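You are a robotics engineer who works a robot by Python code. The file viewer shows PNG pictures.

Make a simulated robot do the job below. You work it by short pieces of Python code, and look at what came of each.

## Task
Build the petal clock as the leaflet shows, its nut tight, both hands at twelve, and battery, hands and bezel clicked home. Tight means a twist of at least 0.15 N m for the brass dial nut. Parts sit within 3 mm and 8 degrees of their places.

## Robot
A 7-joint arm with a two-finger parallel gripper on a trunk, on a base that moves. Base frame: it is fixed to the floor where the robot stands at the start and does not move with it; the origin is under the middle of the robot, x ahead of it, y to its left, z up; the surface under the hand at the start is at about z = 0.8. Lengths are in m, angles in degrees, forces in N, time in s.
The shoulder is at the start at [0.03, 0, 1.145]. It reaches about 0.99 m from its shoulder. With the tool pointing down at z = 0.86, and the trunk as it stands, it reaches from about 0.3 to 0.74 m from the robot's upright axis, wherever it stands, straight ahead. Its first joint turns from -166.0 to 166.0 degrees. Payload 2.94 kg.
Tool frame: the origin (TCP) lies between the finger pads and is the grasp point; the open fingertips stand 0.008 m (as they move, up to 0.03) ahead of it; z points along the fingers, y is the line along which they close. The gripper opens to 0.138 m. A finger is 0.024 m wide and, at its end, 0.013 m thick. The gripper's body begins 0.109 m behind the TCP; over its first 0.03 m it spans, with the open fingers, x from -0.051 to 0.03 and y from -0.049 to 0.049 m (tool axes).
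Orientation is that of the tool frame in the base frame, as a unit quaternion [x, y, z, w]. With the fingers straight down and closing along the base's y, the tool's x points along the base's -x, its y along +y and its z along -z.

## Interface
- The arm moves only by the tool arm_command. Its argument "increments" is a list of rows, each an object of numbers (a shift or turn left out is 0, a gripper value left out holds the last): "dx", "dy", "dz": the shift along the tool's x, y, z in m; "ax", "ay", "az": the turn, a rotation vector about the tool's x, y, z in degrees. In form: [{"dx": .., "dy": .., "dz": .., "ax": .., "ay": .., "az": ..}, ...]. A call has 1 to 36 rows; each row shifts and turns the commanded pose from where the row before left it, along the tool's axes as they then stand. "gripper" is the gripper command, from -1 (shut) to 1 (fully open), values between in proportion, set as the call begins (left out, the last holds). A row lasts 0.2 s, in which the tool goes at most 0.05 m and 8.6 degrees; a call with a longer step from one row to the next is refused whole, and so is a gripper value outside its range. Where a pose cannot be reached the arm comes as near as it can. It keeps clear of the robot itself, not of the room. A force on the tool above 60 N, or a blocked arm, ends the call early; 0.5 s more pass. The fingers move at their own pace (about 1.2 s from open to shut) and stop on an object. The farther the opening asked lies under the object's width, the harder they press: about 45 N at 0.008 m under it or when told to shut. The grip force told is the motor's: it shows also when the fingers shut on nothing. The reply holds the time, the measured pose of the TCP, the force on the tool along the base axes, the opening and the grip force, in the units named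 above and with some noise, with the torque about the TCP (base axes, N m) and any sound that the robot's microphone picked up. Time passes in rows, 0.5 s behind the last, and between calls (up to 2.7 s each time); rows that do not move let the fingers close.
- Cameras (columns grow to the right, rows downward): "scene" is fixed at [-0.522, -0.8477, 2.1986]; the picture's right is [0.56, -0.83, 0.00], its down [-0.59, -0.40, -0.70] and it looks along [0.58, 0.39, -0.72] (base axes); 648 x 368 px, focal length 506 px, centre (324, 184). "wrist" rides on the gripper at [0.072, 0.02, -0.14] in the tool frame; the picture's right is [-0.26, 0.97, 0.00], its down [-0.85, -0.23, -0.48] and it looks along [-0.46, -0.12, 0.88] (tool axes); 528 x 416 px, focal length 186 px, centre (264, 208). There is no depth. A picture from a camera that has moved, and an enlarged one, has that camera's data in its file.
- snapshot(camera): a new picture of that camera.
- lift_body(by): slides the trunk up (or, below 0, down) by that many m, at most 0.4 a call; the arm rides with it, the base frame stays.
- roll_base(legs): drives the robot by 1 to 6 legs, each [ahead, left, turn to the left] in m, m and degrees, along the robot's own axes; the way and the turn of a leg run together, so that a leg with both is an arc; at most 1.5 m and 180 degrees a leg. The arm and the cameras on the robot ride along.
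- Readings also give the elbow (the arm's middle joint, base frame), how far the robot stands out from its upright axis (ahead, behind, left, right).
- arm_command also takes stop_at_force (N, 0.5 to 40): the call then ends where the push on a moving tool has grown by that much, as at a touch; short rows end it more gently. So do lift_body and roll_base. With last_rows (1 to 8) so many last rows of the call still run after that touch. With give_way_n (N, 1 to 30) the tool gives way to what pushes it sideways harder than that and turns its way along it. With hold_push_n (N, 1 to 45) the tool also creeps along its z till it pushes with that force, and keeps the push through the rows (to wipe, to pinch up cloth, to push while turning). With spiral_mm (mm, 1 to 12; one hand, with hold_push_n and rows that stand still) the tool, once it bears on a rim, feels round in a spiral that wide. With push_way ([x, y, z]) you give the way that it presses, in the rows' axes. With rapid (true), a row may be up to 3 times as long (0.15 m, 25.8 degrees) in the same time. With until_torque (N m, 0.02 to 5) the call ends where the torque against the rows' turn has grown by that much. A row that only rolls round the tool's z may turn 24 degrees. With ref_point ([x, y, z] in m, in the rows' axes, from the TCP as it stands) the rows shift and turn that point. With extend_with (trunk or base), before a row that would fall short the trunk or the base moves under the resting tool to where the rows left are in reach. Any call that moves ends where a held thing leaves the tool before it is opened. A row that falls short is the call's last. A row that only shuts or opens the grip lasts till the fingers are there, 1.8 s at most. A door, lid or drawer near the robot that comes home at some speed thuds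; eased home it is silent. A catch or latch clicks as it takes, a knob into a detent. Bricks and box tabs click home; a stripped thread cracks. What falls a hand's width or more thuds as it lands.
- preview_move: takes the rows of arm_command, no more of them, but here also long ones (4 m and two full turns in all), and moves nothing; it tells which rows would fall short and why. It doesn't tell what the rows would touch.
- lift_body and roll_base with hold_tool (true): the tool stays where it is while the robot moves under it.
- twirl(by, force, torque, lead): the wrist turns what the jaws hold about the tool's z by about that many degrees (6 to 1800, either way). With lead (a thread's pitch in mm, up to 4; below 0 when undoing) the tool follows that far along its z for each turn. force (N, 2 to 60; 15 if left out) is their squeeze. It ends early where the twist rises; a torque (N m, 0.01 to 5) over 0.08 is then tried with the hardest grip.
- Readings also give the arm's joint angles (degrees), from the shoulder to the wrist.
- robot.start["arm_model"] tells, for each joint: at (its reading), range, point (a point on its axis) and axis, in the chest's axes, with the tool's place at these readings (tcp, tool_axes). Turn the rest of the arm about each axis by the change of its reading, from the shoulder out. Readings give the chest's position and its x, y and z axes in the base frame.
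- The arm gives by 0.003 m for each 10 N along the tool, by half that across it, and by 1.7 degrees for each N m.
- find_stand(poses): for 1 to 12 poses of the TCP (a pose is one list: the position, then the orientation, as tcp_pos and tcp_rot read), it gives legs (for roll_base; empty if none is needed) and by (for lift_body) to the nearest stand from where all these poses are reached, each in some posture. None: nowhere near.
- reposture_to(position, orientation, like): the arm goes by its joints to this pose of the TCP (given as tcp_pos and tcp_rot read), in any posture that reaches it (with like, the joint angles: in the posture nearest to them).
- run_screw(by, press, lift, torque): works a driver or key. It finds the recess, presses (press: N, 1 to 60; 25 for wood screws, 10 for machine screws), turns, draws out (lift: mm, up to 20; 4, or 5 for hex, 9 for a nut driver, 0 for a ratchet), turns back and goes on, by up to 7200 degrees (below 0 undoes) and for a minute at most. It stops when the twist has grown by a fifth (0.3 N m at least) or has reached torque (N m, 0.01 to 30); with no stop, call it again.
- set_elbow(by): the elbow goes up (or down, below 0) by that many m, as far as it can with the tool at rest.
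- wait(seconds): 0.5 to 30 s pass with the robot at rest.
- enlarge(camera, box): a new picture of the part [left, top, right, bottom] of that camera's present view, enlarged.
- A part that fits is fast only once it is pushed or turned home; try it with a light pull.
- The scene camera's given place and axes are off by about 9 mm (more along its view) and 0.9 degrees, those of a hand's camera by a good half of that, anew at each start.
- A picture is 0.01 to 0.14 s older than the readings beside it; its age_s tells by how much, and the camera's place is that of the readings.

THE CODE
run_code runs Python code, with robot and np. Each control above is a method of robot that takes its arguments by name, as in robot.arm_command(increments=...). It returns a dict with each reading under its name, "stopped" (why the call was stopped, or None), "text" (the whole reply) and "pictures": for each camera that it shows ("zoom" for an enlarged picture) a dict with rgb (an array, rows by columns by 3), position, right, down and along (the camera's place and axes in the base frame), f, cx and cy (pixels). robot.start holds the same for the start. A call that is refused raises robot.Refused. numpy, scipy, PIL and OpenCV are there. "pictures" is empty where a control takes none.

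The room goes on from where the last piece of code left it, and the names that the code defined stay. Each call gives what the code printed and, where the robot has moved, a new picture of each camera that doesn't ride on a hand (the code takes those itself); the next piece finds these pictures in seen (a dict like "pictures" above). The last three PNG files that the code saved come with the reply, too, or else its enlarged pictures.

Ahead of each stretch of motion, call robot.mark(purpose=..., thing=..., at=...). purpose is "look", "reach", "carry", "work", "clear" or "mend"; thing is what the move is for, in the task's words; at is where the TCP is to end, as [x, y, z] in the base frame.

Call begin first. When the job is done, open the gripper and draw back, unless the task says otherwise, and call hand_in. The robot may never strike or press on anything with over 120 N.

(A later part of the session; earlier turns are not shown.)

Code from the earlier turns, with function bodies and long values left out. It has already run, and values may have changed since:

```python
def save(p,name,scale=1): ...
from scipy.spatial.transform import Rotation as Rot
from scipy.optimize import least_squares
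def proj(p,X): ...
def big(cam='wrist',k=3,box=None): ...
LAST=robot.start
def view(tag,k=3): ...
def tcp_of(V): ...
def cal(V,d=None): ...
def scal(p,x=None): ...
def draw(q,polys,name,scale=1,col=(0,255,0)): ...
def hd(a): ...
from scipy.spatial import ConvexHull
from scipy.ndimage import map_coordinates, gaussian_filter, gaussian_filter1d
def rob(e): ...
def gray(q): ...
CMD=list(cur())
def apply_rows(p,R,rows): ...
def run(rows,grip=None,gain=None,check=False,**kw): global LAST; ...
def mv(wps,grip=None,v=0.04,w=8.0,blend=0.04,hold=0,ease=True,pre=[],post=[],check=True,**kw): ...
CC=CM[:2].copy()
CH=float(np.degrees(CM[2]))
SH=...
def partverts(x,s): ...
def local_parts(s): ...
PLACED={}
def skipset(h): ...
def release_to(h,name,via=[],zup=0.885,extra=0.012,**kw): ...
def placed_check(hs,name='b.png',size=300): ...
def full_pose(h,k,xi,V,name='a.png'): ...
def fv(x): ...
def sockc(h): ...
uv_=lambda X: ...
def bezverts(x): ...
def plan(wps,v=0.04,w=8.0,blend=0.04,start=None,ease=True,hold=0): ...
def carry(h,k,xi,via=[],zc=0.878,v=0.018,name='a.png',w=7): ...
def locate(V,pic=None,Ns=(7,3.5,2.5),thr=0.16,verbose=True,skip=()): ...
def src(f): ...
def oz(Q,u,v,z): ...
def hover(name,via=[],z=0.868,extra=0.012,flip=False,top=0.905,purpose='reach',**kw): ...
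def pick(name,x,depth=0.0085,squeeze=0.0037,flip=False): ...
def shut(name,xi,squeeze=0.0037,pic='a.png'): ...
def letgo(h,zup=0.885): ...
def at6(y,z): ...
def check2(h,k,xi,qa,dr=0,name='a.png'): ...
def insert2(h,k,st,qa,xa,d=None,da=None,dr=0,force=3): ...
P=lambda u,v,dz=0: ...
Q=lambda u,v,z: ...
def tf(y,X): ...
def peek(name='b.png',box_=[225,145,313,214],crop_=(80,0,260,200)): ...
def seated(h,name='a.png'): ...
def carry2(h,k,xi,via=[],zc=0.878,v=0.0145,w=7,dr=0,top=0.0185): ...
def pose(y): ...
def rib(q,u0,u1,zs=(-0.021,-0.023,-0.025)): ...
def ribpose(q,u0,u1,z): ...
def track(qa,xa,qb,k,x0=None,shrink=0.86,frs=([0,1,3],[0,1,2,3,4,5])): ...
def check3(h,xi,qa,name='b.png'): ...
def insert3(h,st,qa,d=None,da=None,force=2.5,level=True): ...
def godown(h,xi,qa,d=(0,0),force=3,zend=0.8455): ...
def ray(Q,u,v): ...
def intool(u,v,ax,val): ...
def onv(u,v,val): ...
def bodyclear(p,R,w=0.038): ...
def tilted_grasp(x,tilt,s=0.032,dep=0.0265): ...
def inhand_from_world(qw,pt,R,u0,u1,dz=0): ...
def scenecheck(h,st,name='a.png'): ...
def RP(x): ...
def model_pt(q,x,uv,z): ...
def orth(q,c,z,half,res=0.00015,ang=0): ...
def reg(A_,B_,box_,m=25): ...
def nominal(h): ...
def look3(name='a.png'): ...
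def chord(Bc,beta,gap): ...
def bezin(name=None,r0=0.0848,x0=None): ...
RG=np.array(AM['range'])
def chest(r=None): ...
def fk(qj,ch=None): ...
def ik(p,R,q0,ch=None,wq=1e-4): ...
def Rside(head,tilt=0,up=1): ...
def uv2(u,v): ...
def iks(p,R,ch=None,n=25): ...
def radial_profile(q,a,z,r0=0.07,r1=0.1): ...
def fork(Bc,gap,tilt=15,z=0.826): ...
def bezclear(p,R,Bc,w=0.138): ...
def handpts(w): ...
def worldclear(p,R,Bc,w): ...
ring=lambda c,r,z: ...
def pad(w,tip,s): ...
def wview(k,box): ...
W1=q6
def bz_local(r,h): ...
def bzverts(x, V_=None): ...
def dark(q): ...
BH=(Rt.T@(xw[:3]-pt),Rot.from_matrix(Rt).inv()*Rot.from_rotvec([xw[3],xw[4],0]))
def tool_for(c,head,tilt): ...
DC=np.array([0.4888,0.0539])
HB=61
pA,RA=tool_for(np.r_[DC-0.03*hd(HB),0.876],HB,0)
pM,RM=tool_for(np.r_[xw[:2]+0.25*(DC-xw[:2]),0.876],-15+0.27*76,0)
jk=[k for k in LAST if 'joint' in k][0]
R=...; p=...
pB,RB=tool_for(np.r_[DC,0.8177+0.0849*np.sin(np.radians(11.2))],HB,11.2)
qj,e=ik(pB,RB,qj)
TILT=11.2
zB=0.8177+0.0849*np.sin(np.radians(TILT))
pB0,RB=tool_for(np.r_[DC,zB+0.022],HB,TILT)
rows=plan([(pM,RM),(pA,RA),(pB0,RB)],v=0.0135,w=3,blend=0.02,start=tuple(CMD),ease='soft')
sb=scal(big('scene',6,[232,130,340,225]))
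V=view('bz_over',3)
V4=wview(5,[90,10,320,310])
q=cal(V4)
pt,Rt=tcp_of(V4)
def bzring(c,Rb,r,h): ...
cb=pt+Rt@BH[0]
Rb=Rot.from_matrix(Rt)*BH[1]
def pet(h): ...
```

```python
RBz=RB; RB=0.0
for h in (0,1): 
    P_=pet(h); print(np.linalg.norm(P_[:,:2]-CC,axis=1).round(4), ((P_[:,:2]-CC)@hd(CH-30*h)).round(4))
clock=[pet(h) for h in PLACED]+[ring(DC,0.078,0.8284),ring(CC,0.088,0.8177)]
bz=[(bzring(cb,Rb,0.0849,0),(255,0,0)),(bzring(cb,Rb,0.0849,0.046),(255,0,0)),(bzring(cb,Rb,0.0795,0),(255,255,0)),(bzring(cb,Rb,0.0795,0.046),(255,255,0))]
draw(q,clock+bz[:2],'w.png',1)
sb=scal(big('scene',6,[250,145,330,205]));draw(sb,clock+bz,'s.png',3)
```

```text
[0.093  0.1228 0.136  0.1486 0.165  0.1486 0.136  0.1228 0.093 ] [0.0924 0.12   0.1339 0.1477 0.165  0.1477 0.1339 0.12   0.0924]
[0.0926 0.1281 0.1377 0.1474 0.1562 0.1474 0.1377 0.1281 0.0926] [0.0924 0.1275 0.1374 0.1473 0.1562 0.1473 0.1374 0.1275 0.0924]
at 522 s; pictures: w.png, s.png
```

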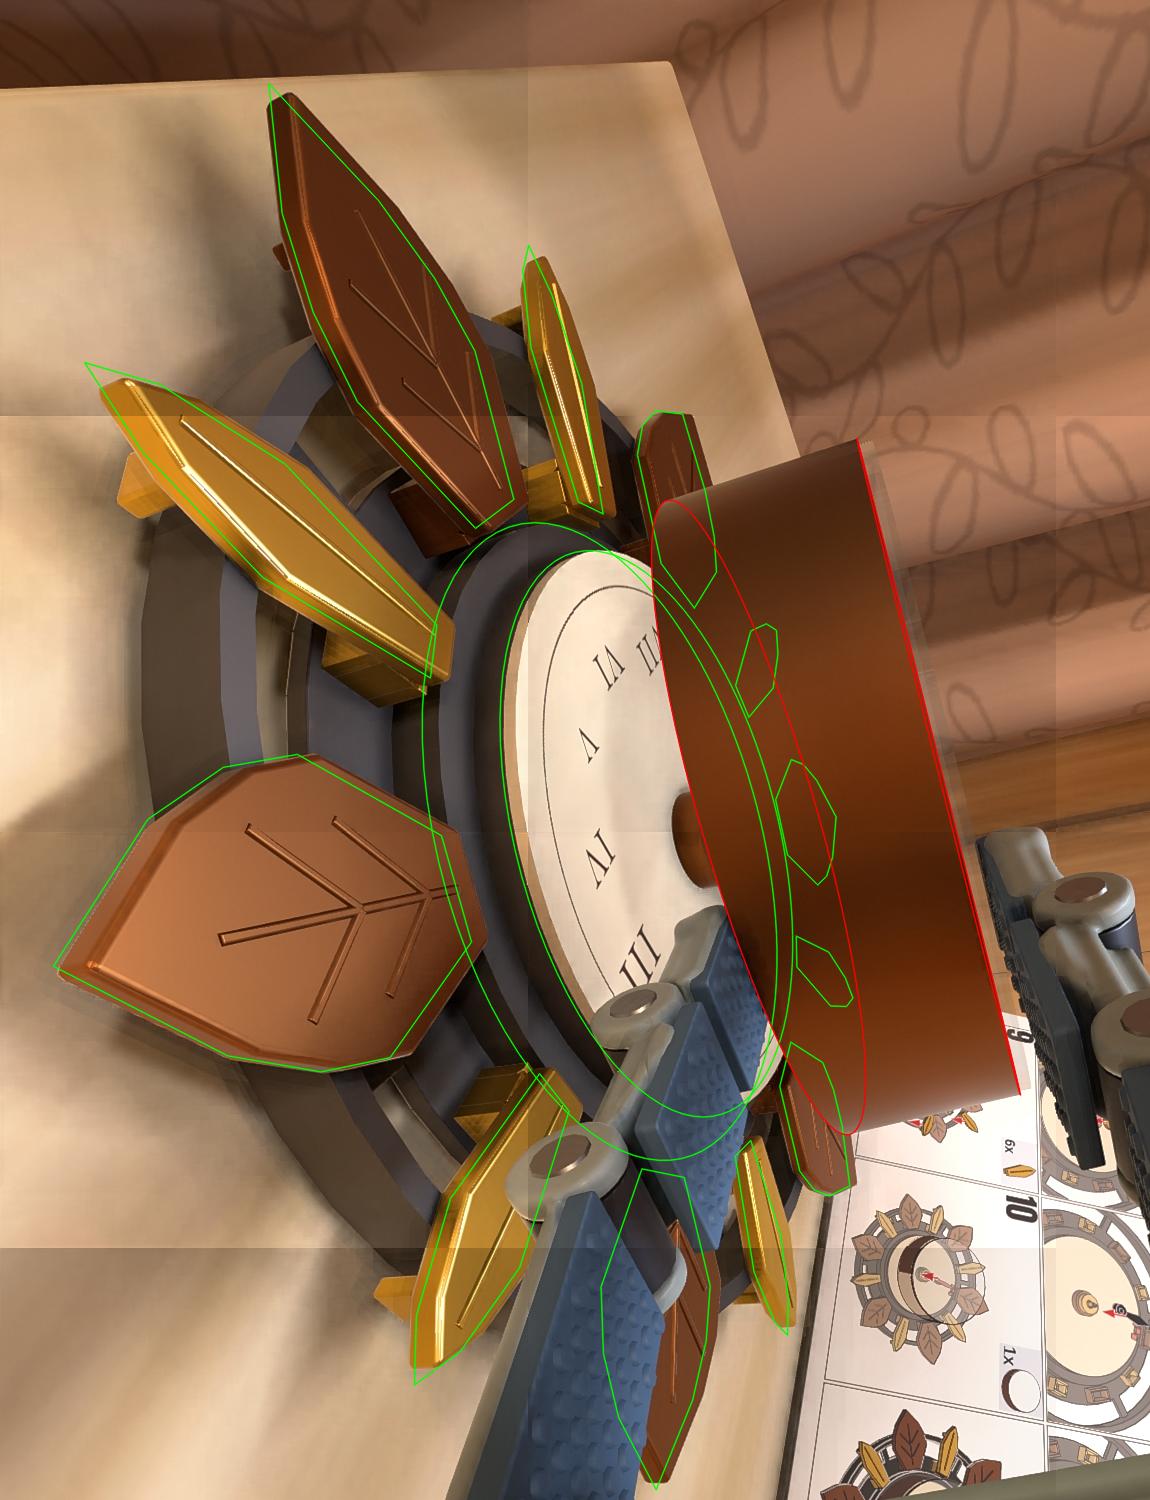

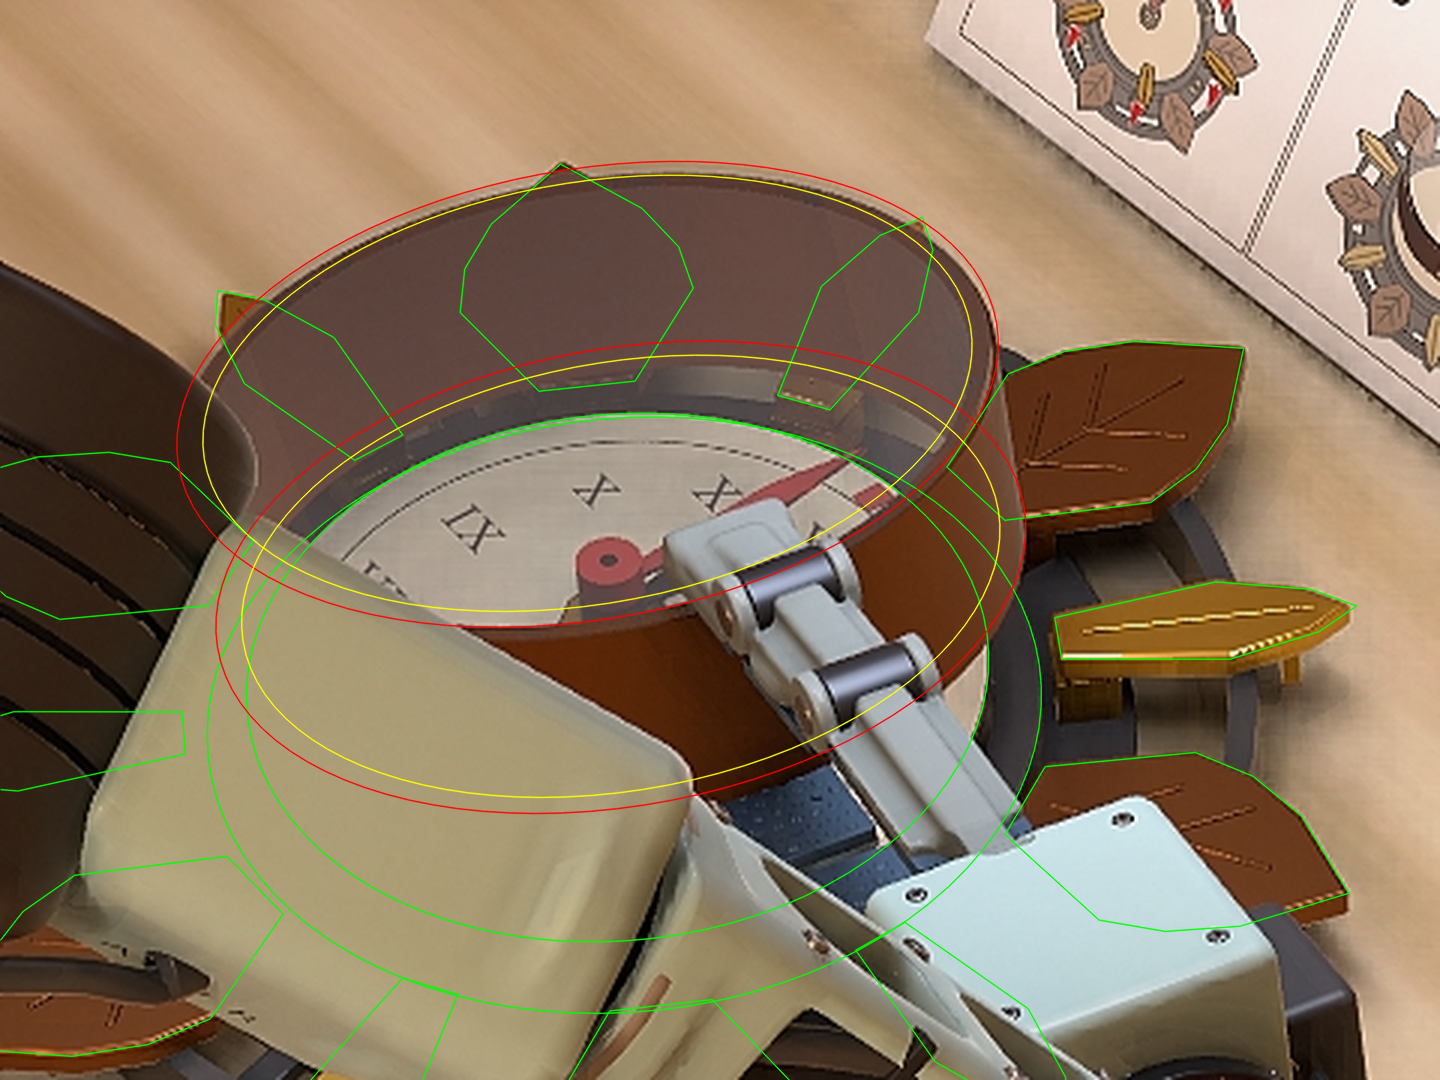

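```python
RB=0.0007
print(local_parts(SH['L']).round(4)[[0,8,9,17,18]])
def curve_meas(q,M,X,Xn,N,thr,sign=0):
    # X: 3D samples, Xn: neighbours along the curve; returns idx, point, normal
    p=proj(q,X); tt=proj(q,Xn)-p; tt/=np.linalg.norm(tt,axis=1)[:,None]; nn=np.stack([tt[:,1],-tt[:,0]],1); H,W=M.shape[:2]; out=[]
    s=np.arange(-N-2,N+2.01,0.5)
    for i in range(len(p)):
        pts=p[i]+np.outer(s,nn[i])
        if pts.min()<1 or pts[:,0].max()>W-2 or pts[:,1].max()>H-2: continue
        pr=map_coordinates(M,[pts[:,1]-0.5,pts[:,0]-0.5],order=1); g=pr[8:]-pr[:-8]; g2=gaussian_filter1d(pr,1.5,order=1)[4:-4]
        g,g2=(np.abs(g),np.abs(g2)) if sign==0 else (sign*g,sign*g2); k=int(np.argmax(g2))
        if g[k]<thr or k==0 or k==len(g)-1: continue
        d=0.5*(g2[k-1]-g2[k+1])/(g2[k-1]-2*g2[k]+g2[k+1]-1e-12); out.append(np.r_[i,p[i]+nn[i]*(s[4+k]+0.5*d),nn[i]])
    return np.array(out).reshape(-1,5)
def arc(c,r,z,a0,a1,n,da=0):
    a=np.radians(np.linspace(a0,a1,n)+da); return np.stack([c[0]+r*np.cos(a),c[1]+r*np.sin(a),z+0*a],1)
def hull_samples(q,V_,step=0.004):
    uv=proj(q,V_); h=ConvexHull(uv).vertices; A=[];B=[]
    for a,b in zip(h,np.roll(h,-1)):
        l=np.linalg.norm(V_[b]-V_[a])
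        if l<0.008: continue
        for t_ in np.linspace(0.2,0.8,max(2,int(l/step))): A.append(V_[a]+t_*(V_[b]-V_[a])); B.append(V_[a]+(t_+0.05)*(V_[b]-V_[a]))
    return np.array(A),np.array(B)
def blade(h): return partverts(nominal(h),SH['L' if h%2==0 else 'G'])[:18]
Mw=gray(V4); q=cal(V4,np.r_[0,0,0,0,0,-0.0028])
cur_=[(arc(DC,0.078,0.8284,-205,-115,40),arc(DC,0.078,0.8284,-205,-115,40,0.5)),(arc(CC,0.088,0.8177,-160,-100,30),arc(CC,0.088,0.8177,-160,-100,30,0.5))]+[hull_samples(q,blade(h)) for h in (4,5,6,7)]
draw(q,[ring(DC,0.078,0.8284),ring(CC,0.088,0.8177)]+[blade(h)[ConvexHull(proj(q,blade(h))).vertices] for h in (0,1,2,3,4,5,6,7,8)],'w.png',1)
```

```text
[[ 0.      0.0105  0.    ]
 [ 0.     -0.0105  0.    ]
 [ 0.      0.0105 -0.0057]
 [ 0.     -0.0105 -0.0057]
 [ 0.0029  0.0075 -0.0057]]
at 522 s; pictures: w.png
```

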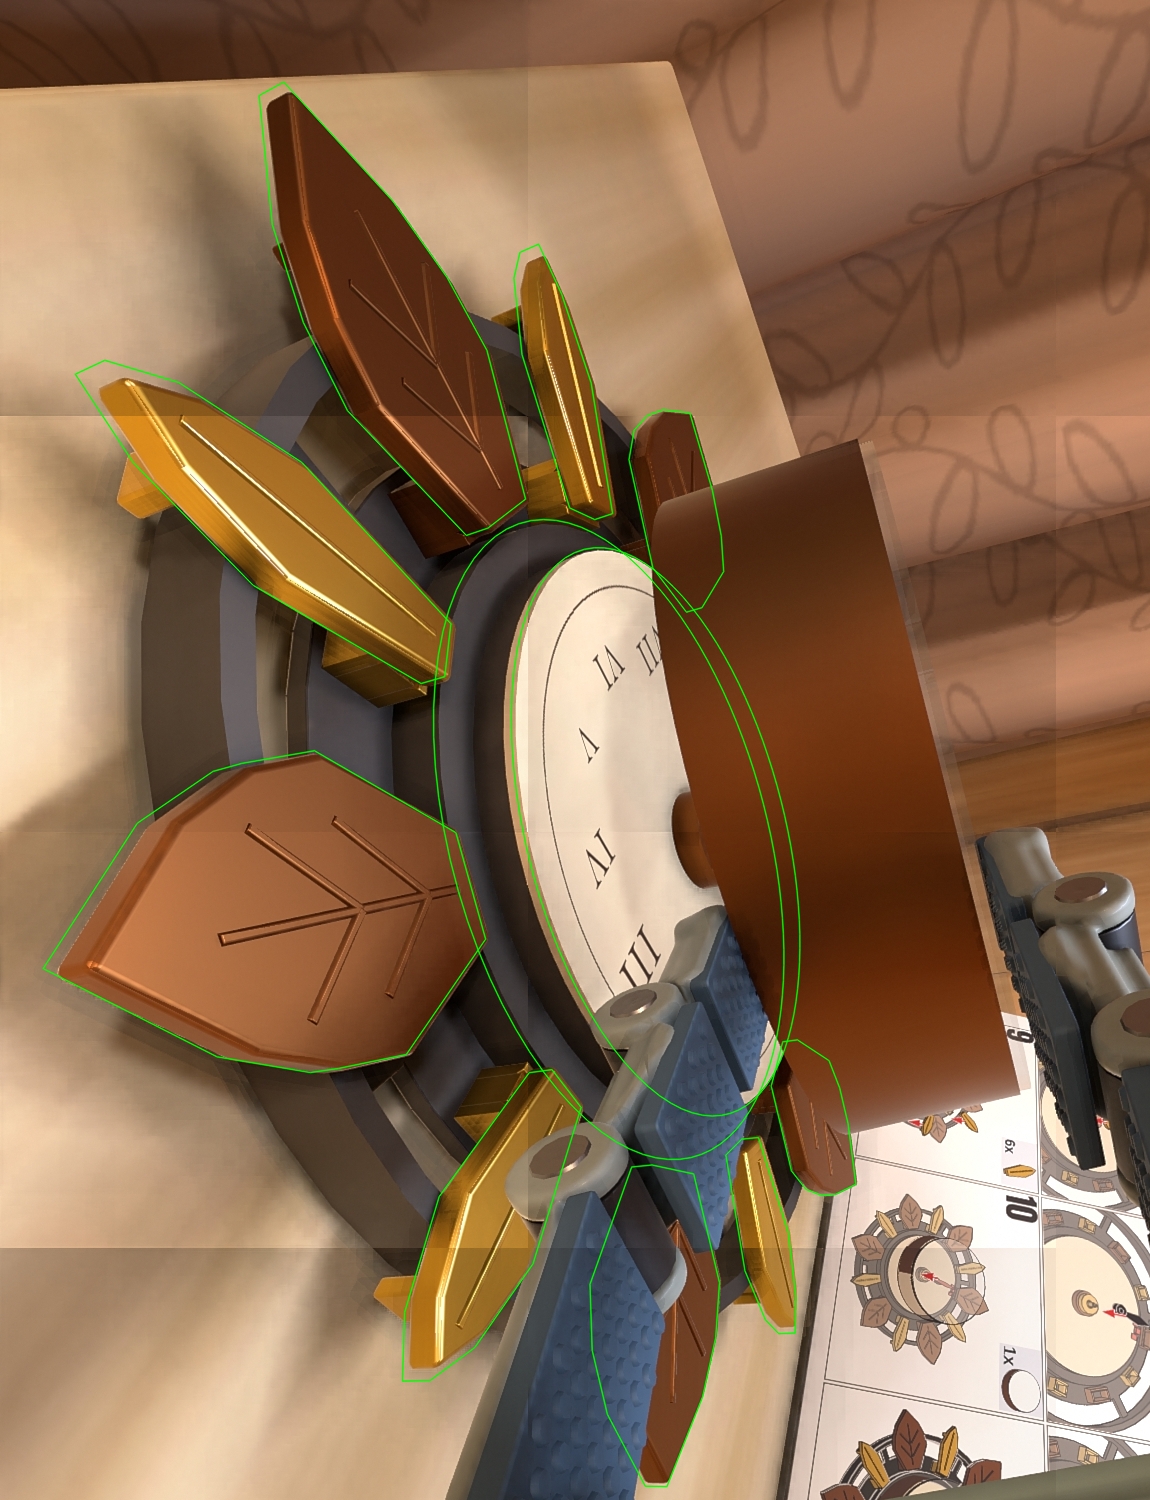

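```python
def fit_bezel(V_,sb_,d0,scene_arcs,dial=(-205,-115),pets=(4,5,6,7),show=True):
    pt,Rt=tcp_of(V_); Mw=gray(V_); Ms=gray(sb_); x=np.r_[d0,0.0,0.0,0.0]  # rot3, trans3, in-hand dz, dx, ledge dr
    def pose(x):
        R_=Rot.from_rotvec(x[:3])*Rot.from_matrix(Rt); return pt+x[3:6]+R_.apply(BH[0]+[x[7],0,x[6]]),R_*BH[1]
    def wc(x):
        q=cal(V_,x[:6]); return [(arc(DC,0.078,0.8284,*dial,40),arc(DC,0.078,0.8284,*dial,40,0.5)),(arc(CC,0.088+x[8],0.8177,-160,-130,15),arc(CC,0.088+x[8],0.8177,-160,-130,15,0.5))]+HS
    def sc(x):
        c,R_=pose(x); yaw=np.degrees(np.arctan2(*R_.apply([1,0,0])[1::-1]))
        return [(R_.apply(arc([0,0],r_,h_,a0-yaw,a1-yaw,n_))+c,R_.apply(arc([0,0],r_,h_,a0-yaw,a1-yaw,n_,0.5))+c) for r_,h_,a0,a1,n_ in scene_arcs]
    HS=[hull_samples(cal(V_,x[:6]),blade(h)) for h in pets]
    for N in (6,4,3):
        q=cal(V_,x[:6]); mw=[curve_meas(q,Mw,A,B,N,4) for A,B in wc(x)]; ms=[curve_meas(sb_,Ms,A,B,N*0.7,3) for A,B in sc(x)]
        def f(y,raw=False):
            q=cal(V_,y[:6]); ew=[((proj(q,A[m[:,0].astype(int)])-m[:,1:3])*m[:,3:]).sum(1) for (A,B),m in zip(wc(y),mw) if len(m)]
            es=[((proj(sb_,A[m[:,0].astype(int)])-m[:,1:3])*m[:,3:]).sum(1) for (A,B),m in zip(sc(y),ms) if len(m)]
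            if raw: return ew,es
            return np.r_[rob(np.concatenate(ew[:2])/0.8),rob(np.concatenate(ew[2:])/2.0),rob(np.concatenate(es)/0.5),y[:3]/0.01,y[3:6]/0.004,y[6]/0.002,y[7]/0.001,y[8]/0.001]
        s=least_squares(f,x,x_scale=0.001); x=s.x
    ew,es=f(x,True); print('x',np.degrees(x[:3]).round(2),(x[3:]*1000).round(2)); print([(len(e),round(e.mean(),2),round(e.std(),2)) for e in ew]); print([(len(e),round(e.mean(),2),round(e.std(),2)) for e in es])
    c,R_=pose(x); n=R_.apply([0,0,1]); 
    far=c+R_.apply(R_.inv().apply(np.r_[hd(HB),0])*[1,1,0]/np.linalg.norm((R_.inv().apply(np.r_[hd(HB),0]))[:2])*0.0795)
    print('centre',c.round(4),'along',round((c[:2]-DC)@hd(HB)*1000,2),'left',round((c[:2]-DC)@hd(HB+90)*1000,2),'tilt',np.degrees(np.arcsin(n[:2]@hd(HB))).round(2),'roll(left down)',np.degrees(np.arcsin(n[:2]@hd(HB+90))).round(2),'far inner gap',round(((far[:2]-DC)@hd(HB)-0.078)*1000,2),'far inner z',far[2].round(4))
    if show:
        q=cal(V_,x[:6]); draw(q,[ring(DC,0.078,0.8284),ring(CC,0.088,0.8177),(bzring(c,R_,0.0849,0),(255,0,0)),(bzring(c,R_,0.0849,0.046),(255,0,0))]+[blade(h)[ConvexHull(proj(q,blade(h))).vertices] for h in (0,1,2,3,4,5,6,7,8)],'w.png',1)
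        draw(sb_,[ring(DC,0.078,0.8284),(bzring(c,R_,0.0849,0),(255,0,0)),(bzring(c,R_,0.0849,0.046),(255,0,0)),(bzring(c,R_,0.0795,0),(255,255,0)),(bzring(c,R_,0.0795,0.046),(255,255,0))],'s.png',3)
    return x,c,R_
SA=[(0.0849,0.046,-15,40,25),(0.0849,0.046,52,80,12),(0.0795,0.0,-15,90,40),(0.0849,0.046,-152,-128,12),(0.0849,0.046,-95,-70,10),(0.0849,0.0,-100,-75,12)]
xf,cf,Rf=fit_bezel(V4,sb,np.r_[0,0,0,0,0,-0.0028],SA)
```

```text
x [-0.07 -0.03 -0.13] [-1.46 -0.49 -2.73  1.19 -0.22 -0.06]
[(40, np.float64(-0.07), np.float64(0.35)), (8, np.float64(-0.03), np.float64(0.25)), (35, np.float64(-0.47), np.float64(1.21)), (26, np.float64(-0.39), np.float64(0.75)), (42, np.float64(-0.23), np.float64(0.84)), (31, np.float64(-0.54), np.float64(0.92))]
[(24, np.float64(0.04), np.float64(0.16)), (12, np.float64(0.04), np.float64(0.09)), (30, np.float64(0.01), np.float64(0.22)), (7, np.float64(0.75), np.float64(0.1)), (10, np.float64(-0.6), np.float64(0.28)), (8, np.float64(0.63), np.float64(0.44))]
centre [0.4903 0.0524 0.8546] along -0.54 left -2.05 tilt 11.17 roll(left down) 0.23 far inner gap -0.55 far inner z 0.8392
at 522 s; pictures: w.png, s.png
```

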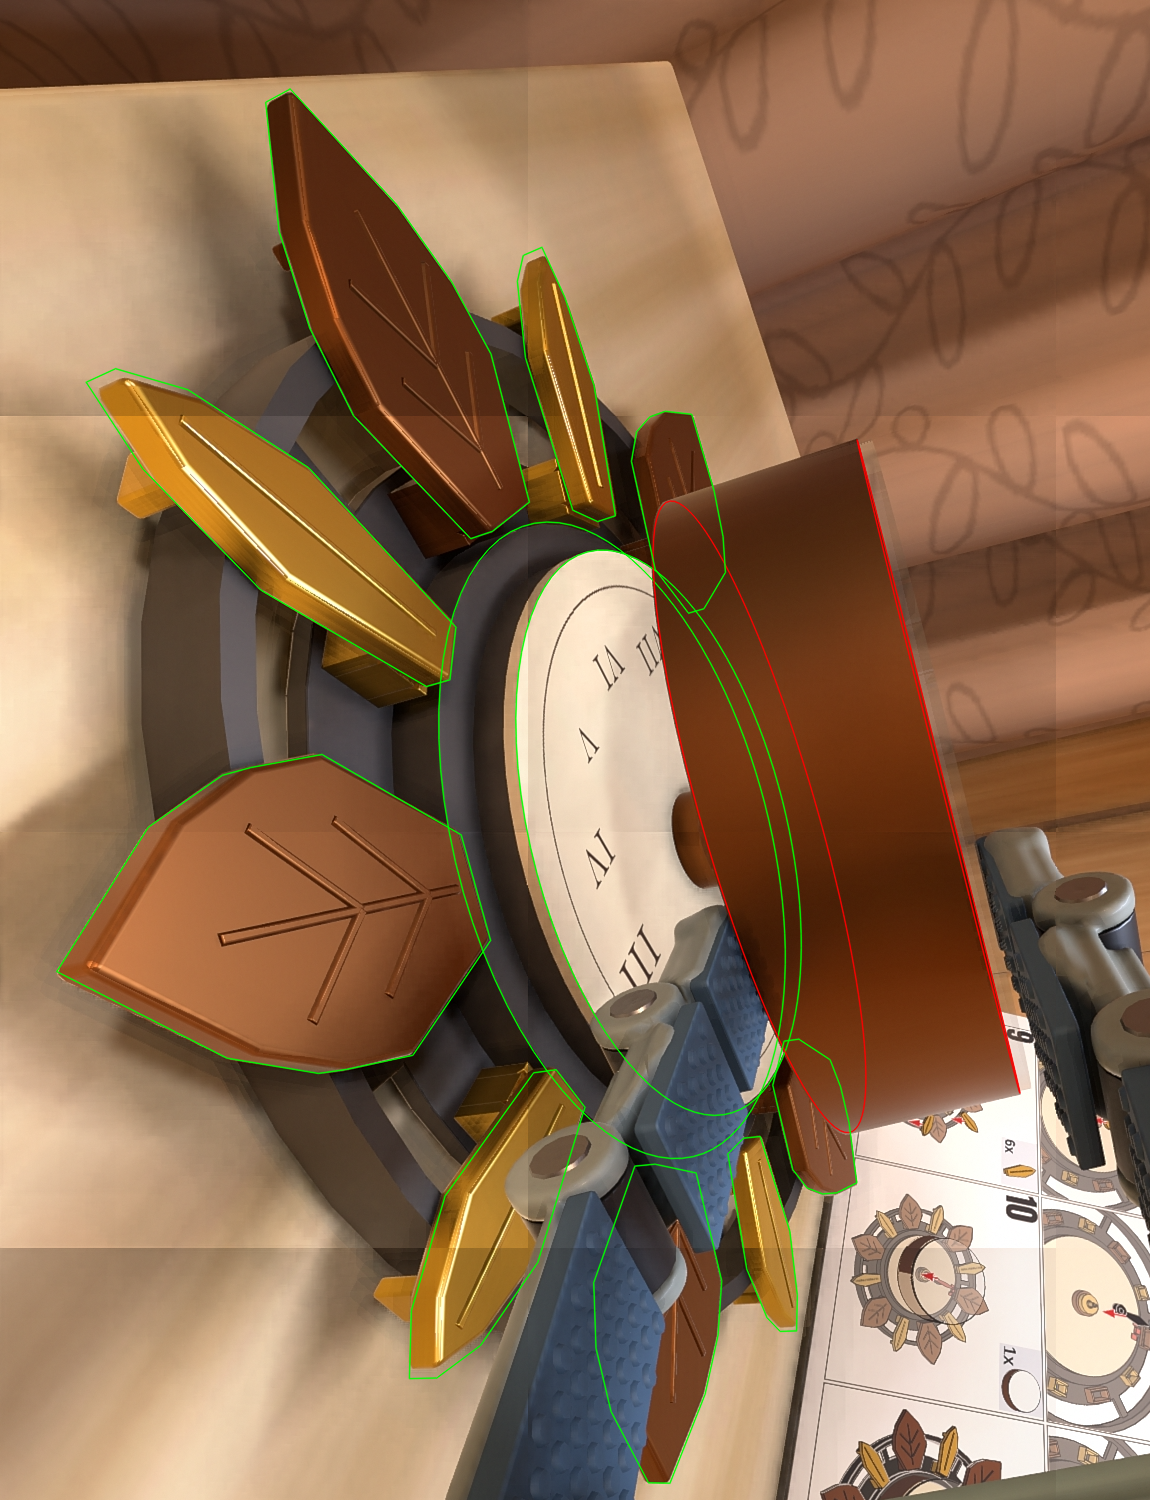

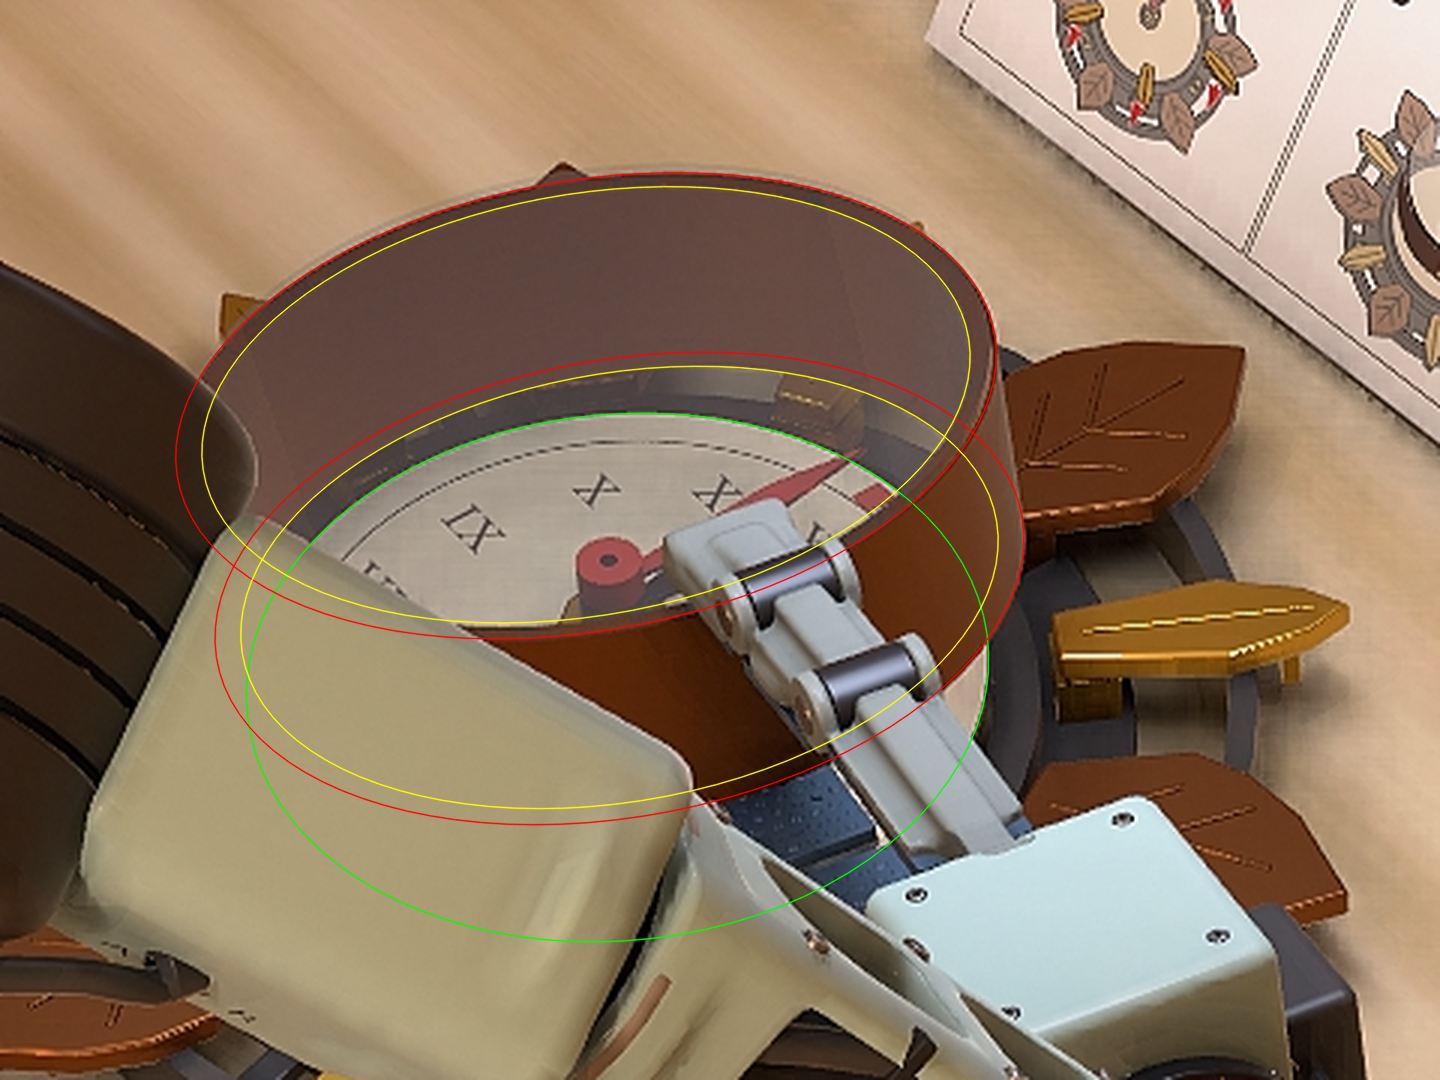

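```python
dxy=0.0016*hd(HB)+0.00175*hd(HB+90)
p_a=CMD[0]+np.r_[dxy,-0.005]; p_b=CMD[0]+np.r_[dxy,-0.0205]
robot.mark(purpose='carry',thing='bezel',at=[float(a) for a in p_b])
r=mv([(p_a,None),(p_b,None)],v=0.0022,w=2,blend=0.002,ease=False,hold=2,stop_at_force=2.2,gain=0)
V4=wview(5,[90,10,320,310]); sb=scal(big('scene',6,[250,145,330,205]))
xf,cf,Rf=fit_bezel(V4,sb,xf[:6],SA,dial=(-160,-115))
```

```text
t 525.0 p [0.4421, -0.0306, 0.8816] ypr [-29.36  -0.12  78.96] err [ 1.5 -0.3  1.2] F [0.5, 0.7, -3.3] T [-0.26, 0.13, 0.04] open 0.0486 gf 42.8 |  | mean force: [0.21, 0.36, -3.04]
x [-0.19  0.15 -0.12] [-0.68 -0.73 -3.02 -0.04  0.01 -0.03]
[(36, np.float64(-0.06), np.float64(0.28)), (7, np.float64(-0.33), np.float64(0.93)), (39, np.float64(-0.35), np.float64(1.07)), (27, np.float64(-0.61), np.float64(0.53)), (41, np.float64(-0.14), np.float64(0.88)), (29, np.float64(-0.47), np.float64(0.67))]
[(18, np.float64(0.11), np.float64(0.17)), (9, np.float64(0.22), np.float64(0.07)), (20, np.float64(-0.46), np.float64(0.66)), (10, np.float64(0.14), np.float64(0.21)), (10, np.float64(-0.88), np.float64(0.34)), (9, np.float64(0.38), np.float64(0.58))]
centre [0.4896 0.0546 0.8337] along 0.94 left -0.35 tilt 11.37 roll(left down) 0.14 far inner gap 0.88 far inner z 0.8181
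at 525 s; pictures: scene, w.png, s.png
```

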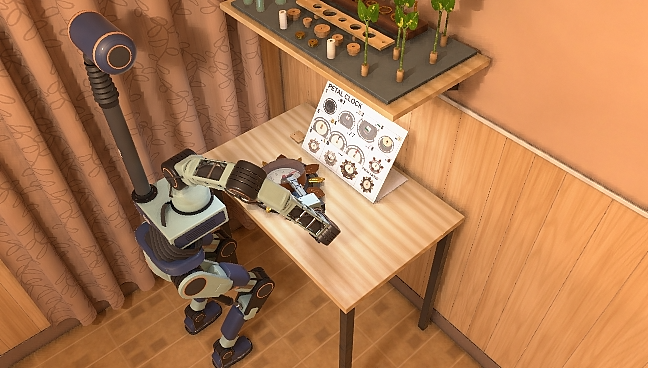

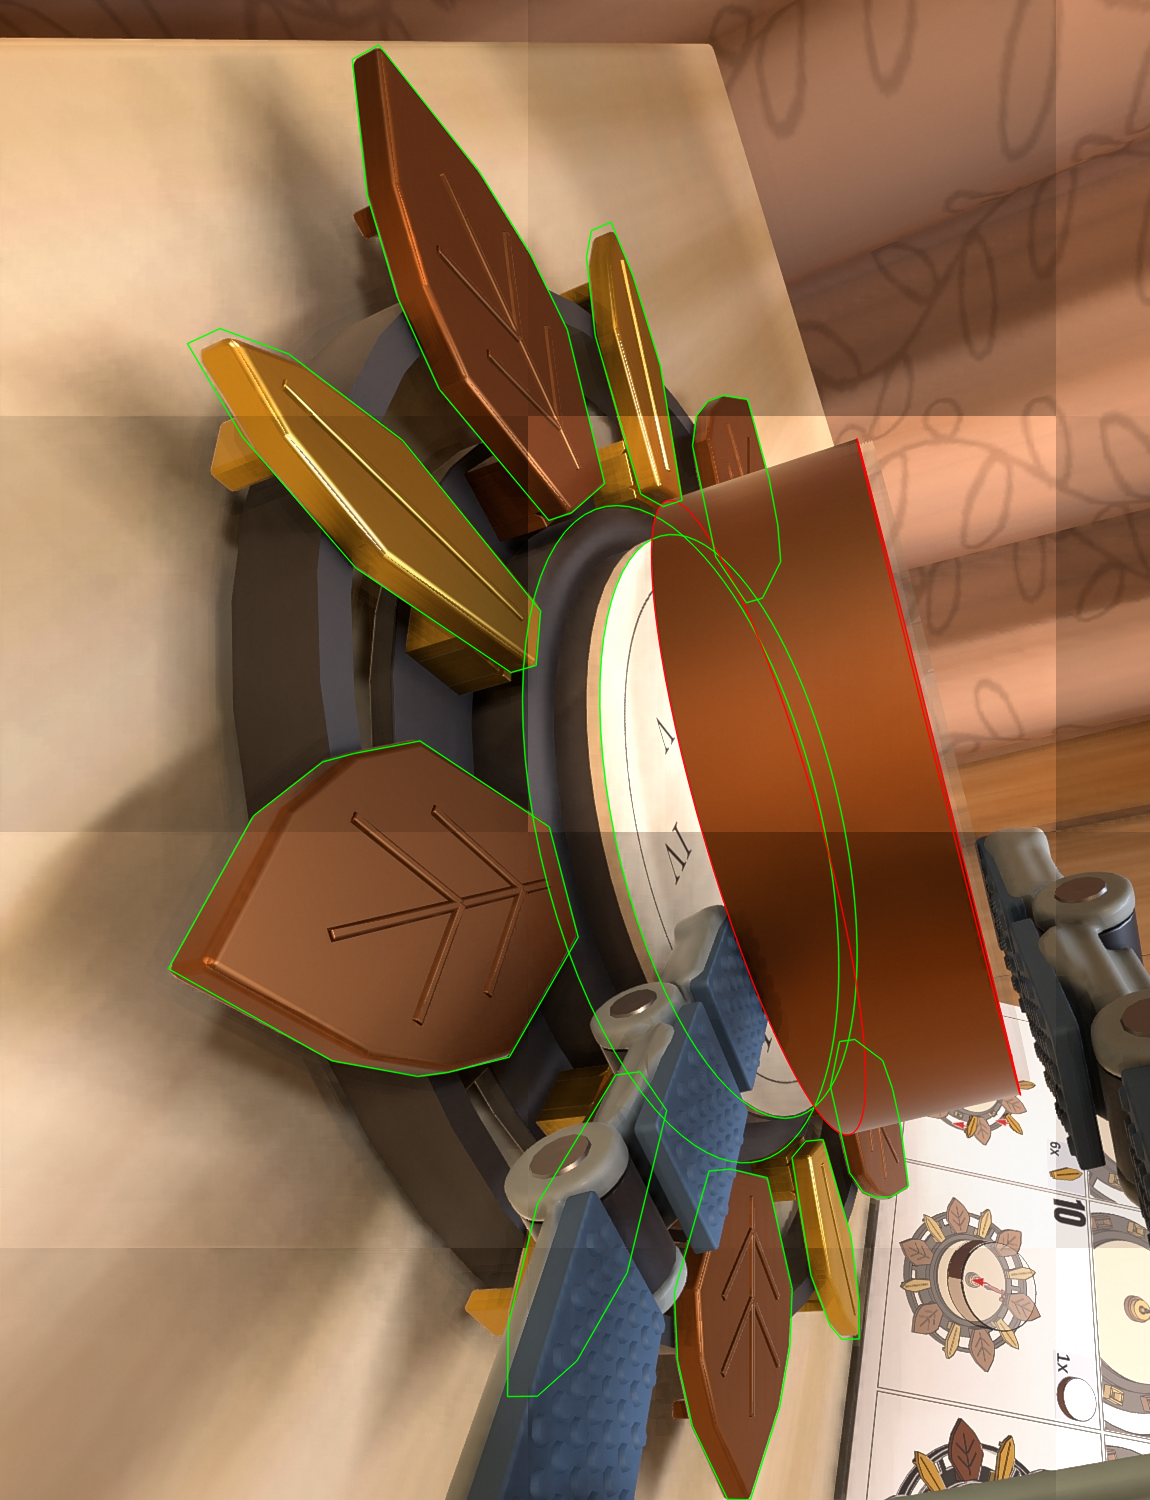

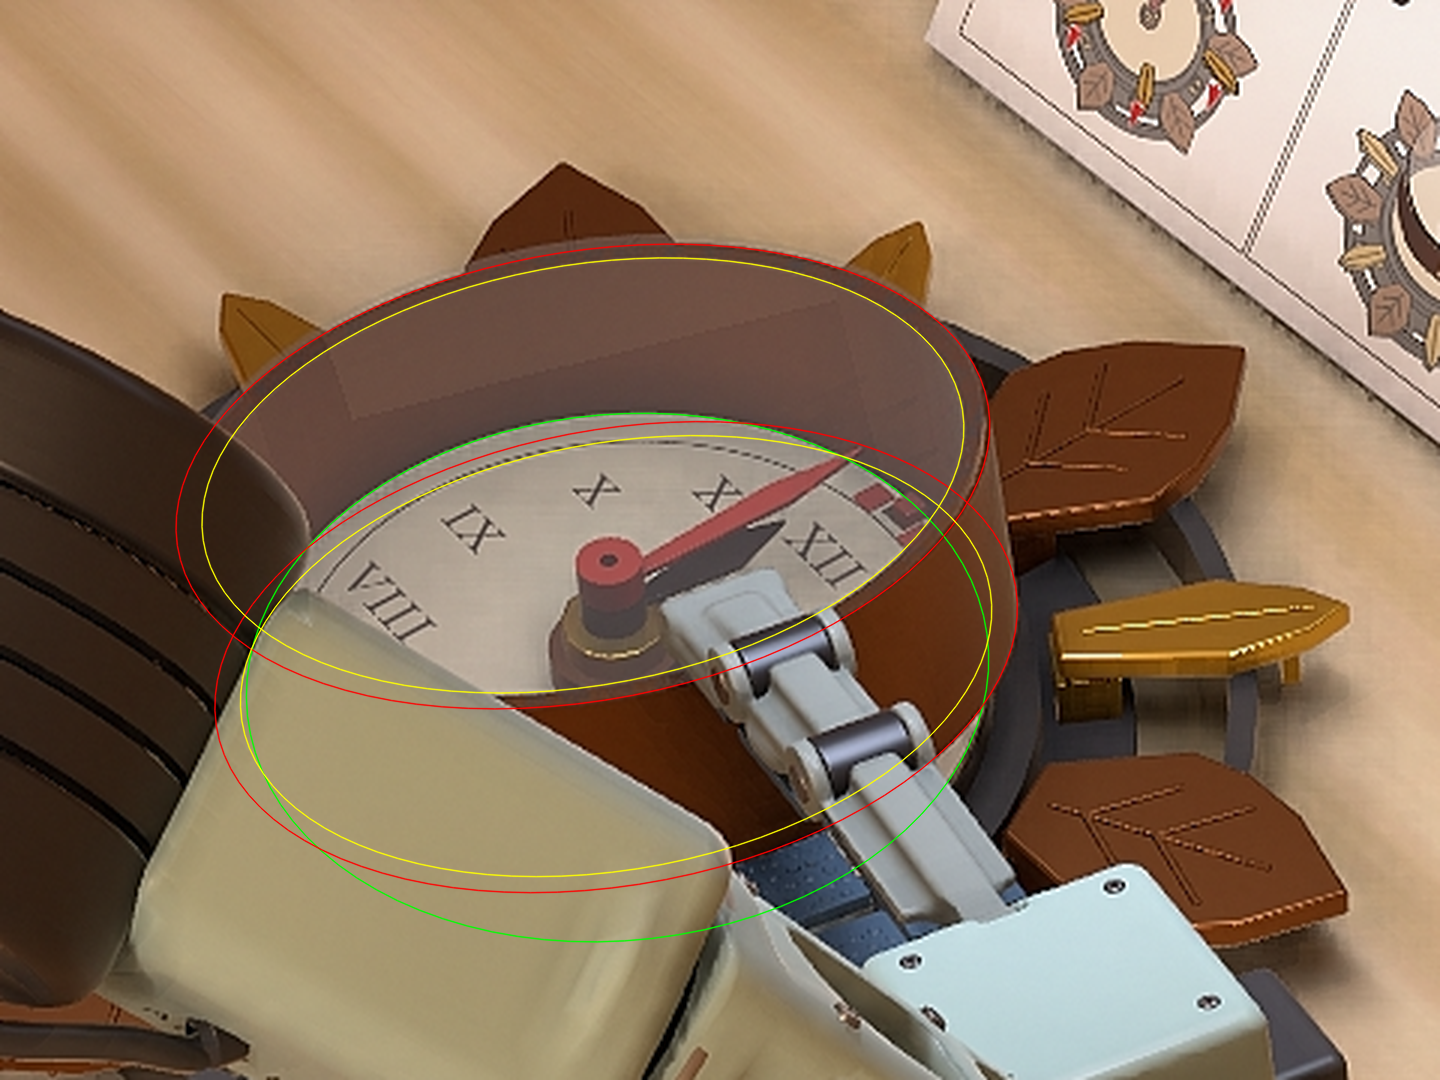

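```python
p_c=CMD[0]+np.array([0,0,-0.0016])
robot.mark(purpose='carry',thing='bezel',at=[float(a) for a in p_c])
r=mv([(p_c,None)],v=0.0006,w=2,ease=False,hold=3,stop_at_force=2.0,gain=0)
V4=wview(5,[90,10,320,310]); sb=scal(big('scene',6,[250,145,330,205]))
SA2=[(0.0849,0.046,-15,15,15),(0.0849,0.046,30,40,5),(0.0849,0.046,52,80,12),(0.0849,0.046,-152,-128,12),(0.0849,0.046,-95,-70,10),(0.0849,0.0,-100,-75,12)]
xf,cf,Rf=fit_bezel(V4,sb,xf[:6],SA2,dial=(-160,-115))
```

```text
t 526.8 p [0.4414, -0.0308, 0.8797] ypr [-29.16  -0.4   79.12] err [ 0.8 -0.5  0. ] F [0.4, -0.2, -1.6] T [-0.16, 0.1, -0.02] open 0.0486 gf 42.3 | stopped in row 6: the force on the tool changed by as much a | mean force: [0.62, -0.05, -2.56]
x [-0.05  0.   -0.26] [-0.71 -0.86 -2.55  0.12  0.22  0.04]
[(37, np.float64(-0.1), np.float64(0.46)), (8, np.float64(-0.24), np.float64(0.79)), (38, np.float64(-0.38), np.float64(1.06)), (28, np.float64(-0.61), np.float64(0.79)), (42, np.float64(-0.13), np.float64(0.82)), (28, np.float64(-0.53), np.float64(0.65))]
[(15, np.float64(0.19), np.float64(0.33)), (10, np.float64(-0.14), np.float64(0.13)), (11, np.float64(0.06), np.float64(0.41)), (10, np.float64(-0.6), np.float64(0.26)), (7, np.float64(0.72), np.float64(0.6))]
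centre [0.489  0.0546 0.8329] along 0.74 left 0.2 tilt 11.01 roll(left down) 0.48 far inner gap 0.78 far inner z 0.8177
at 527 s; pictures: scene, w.png, s.png
```

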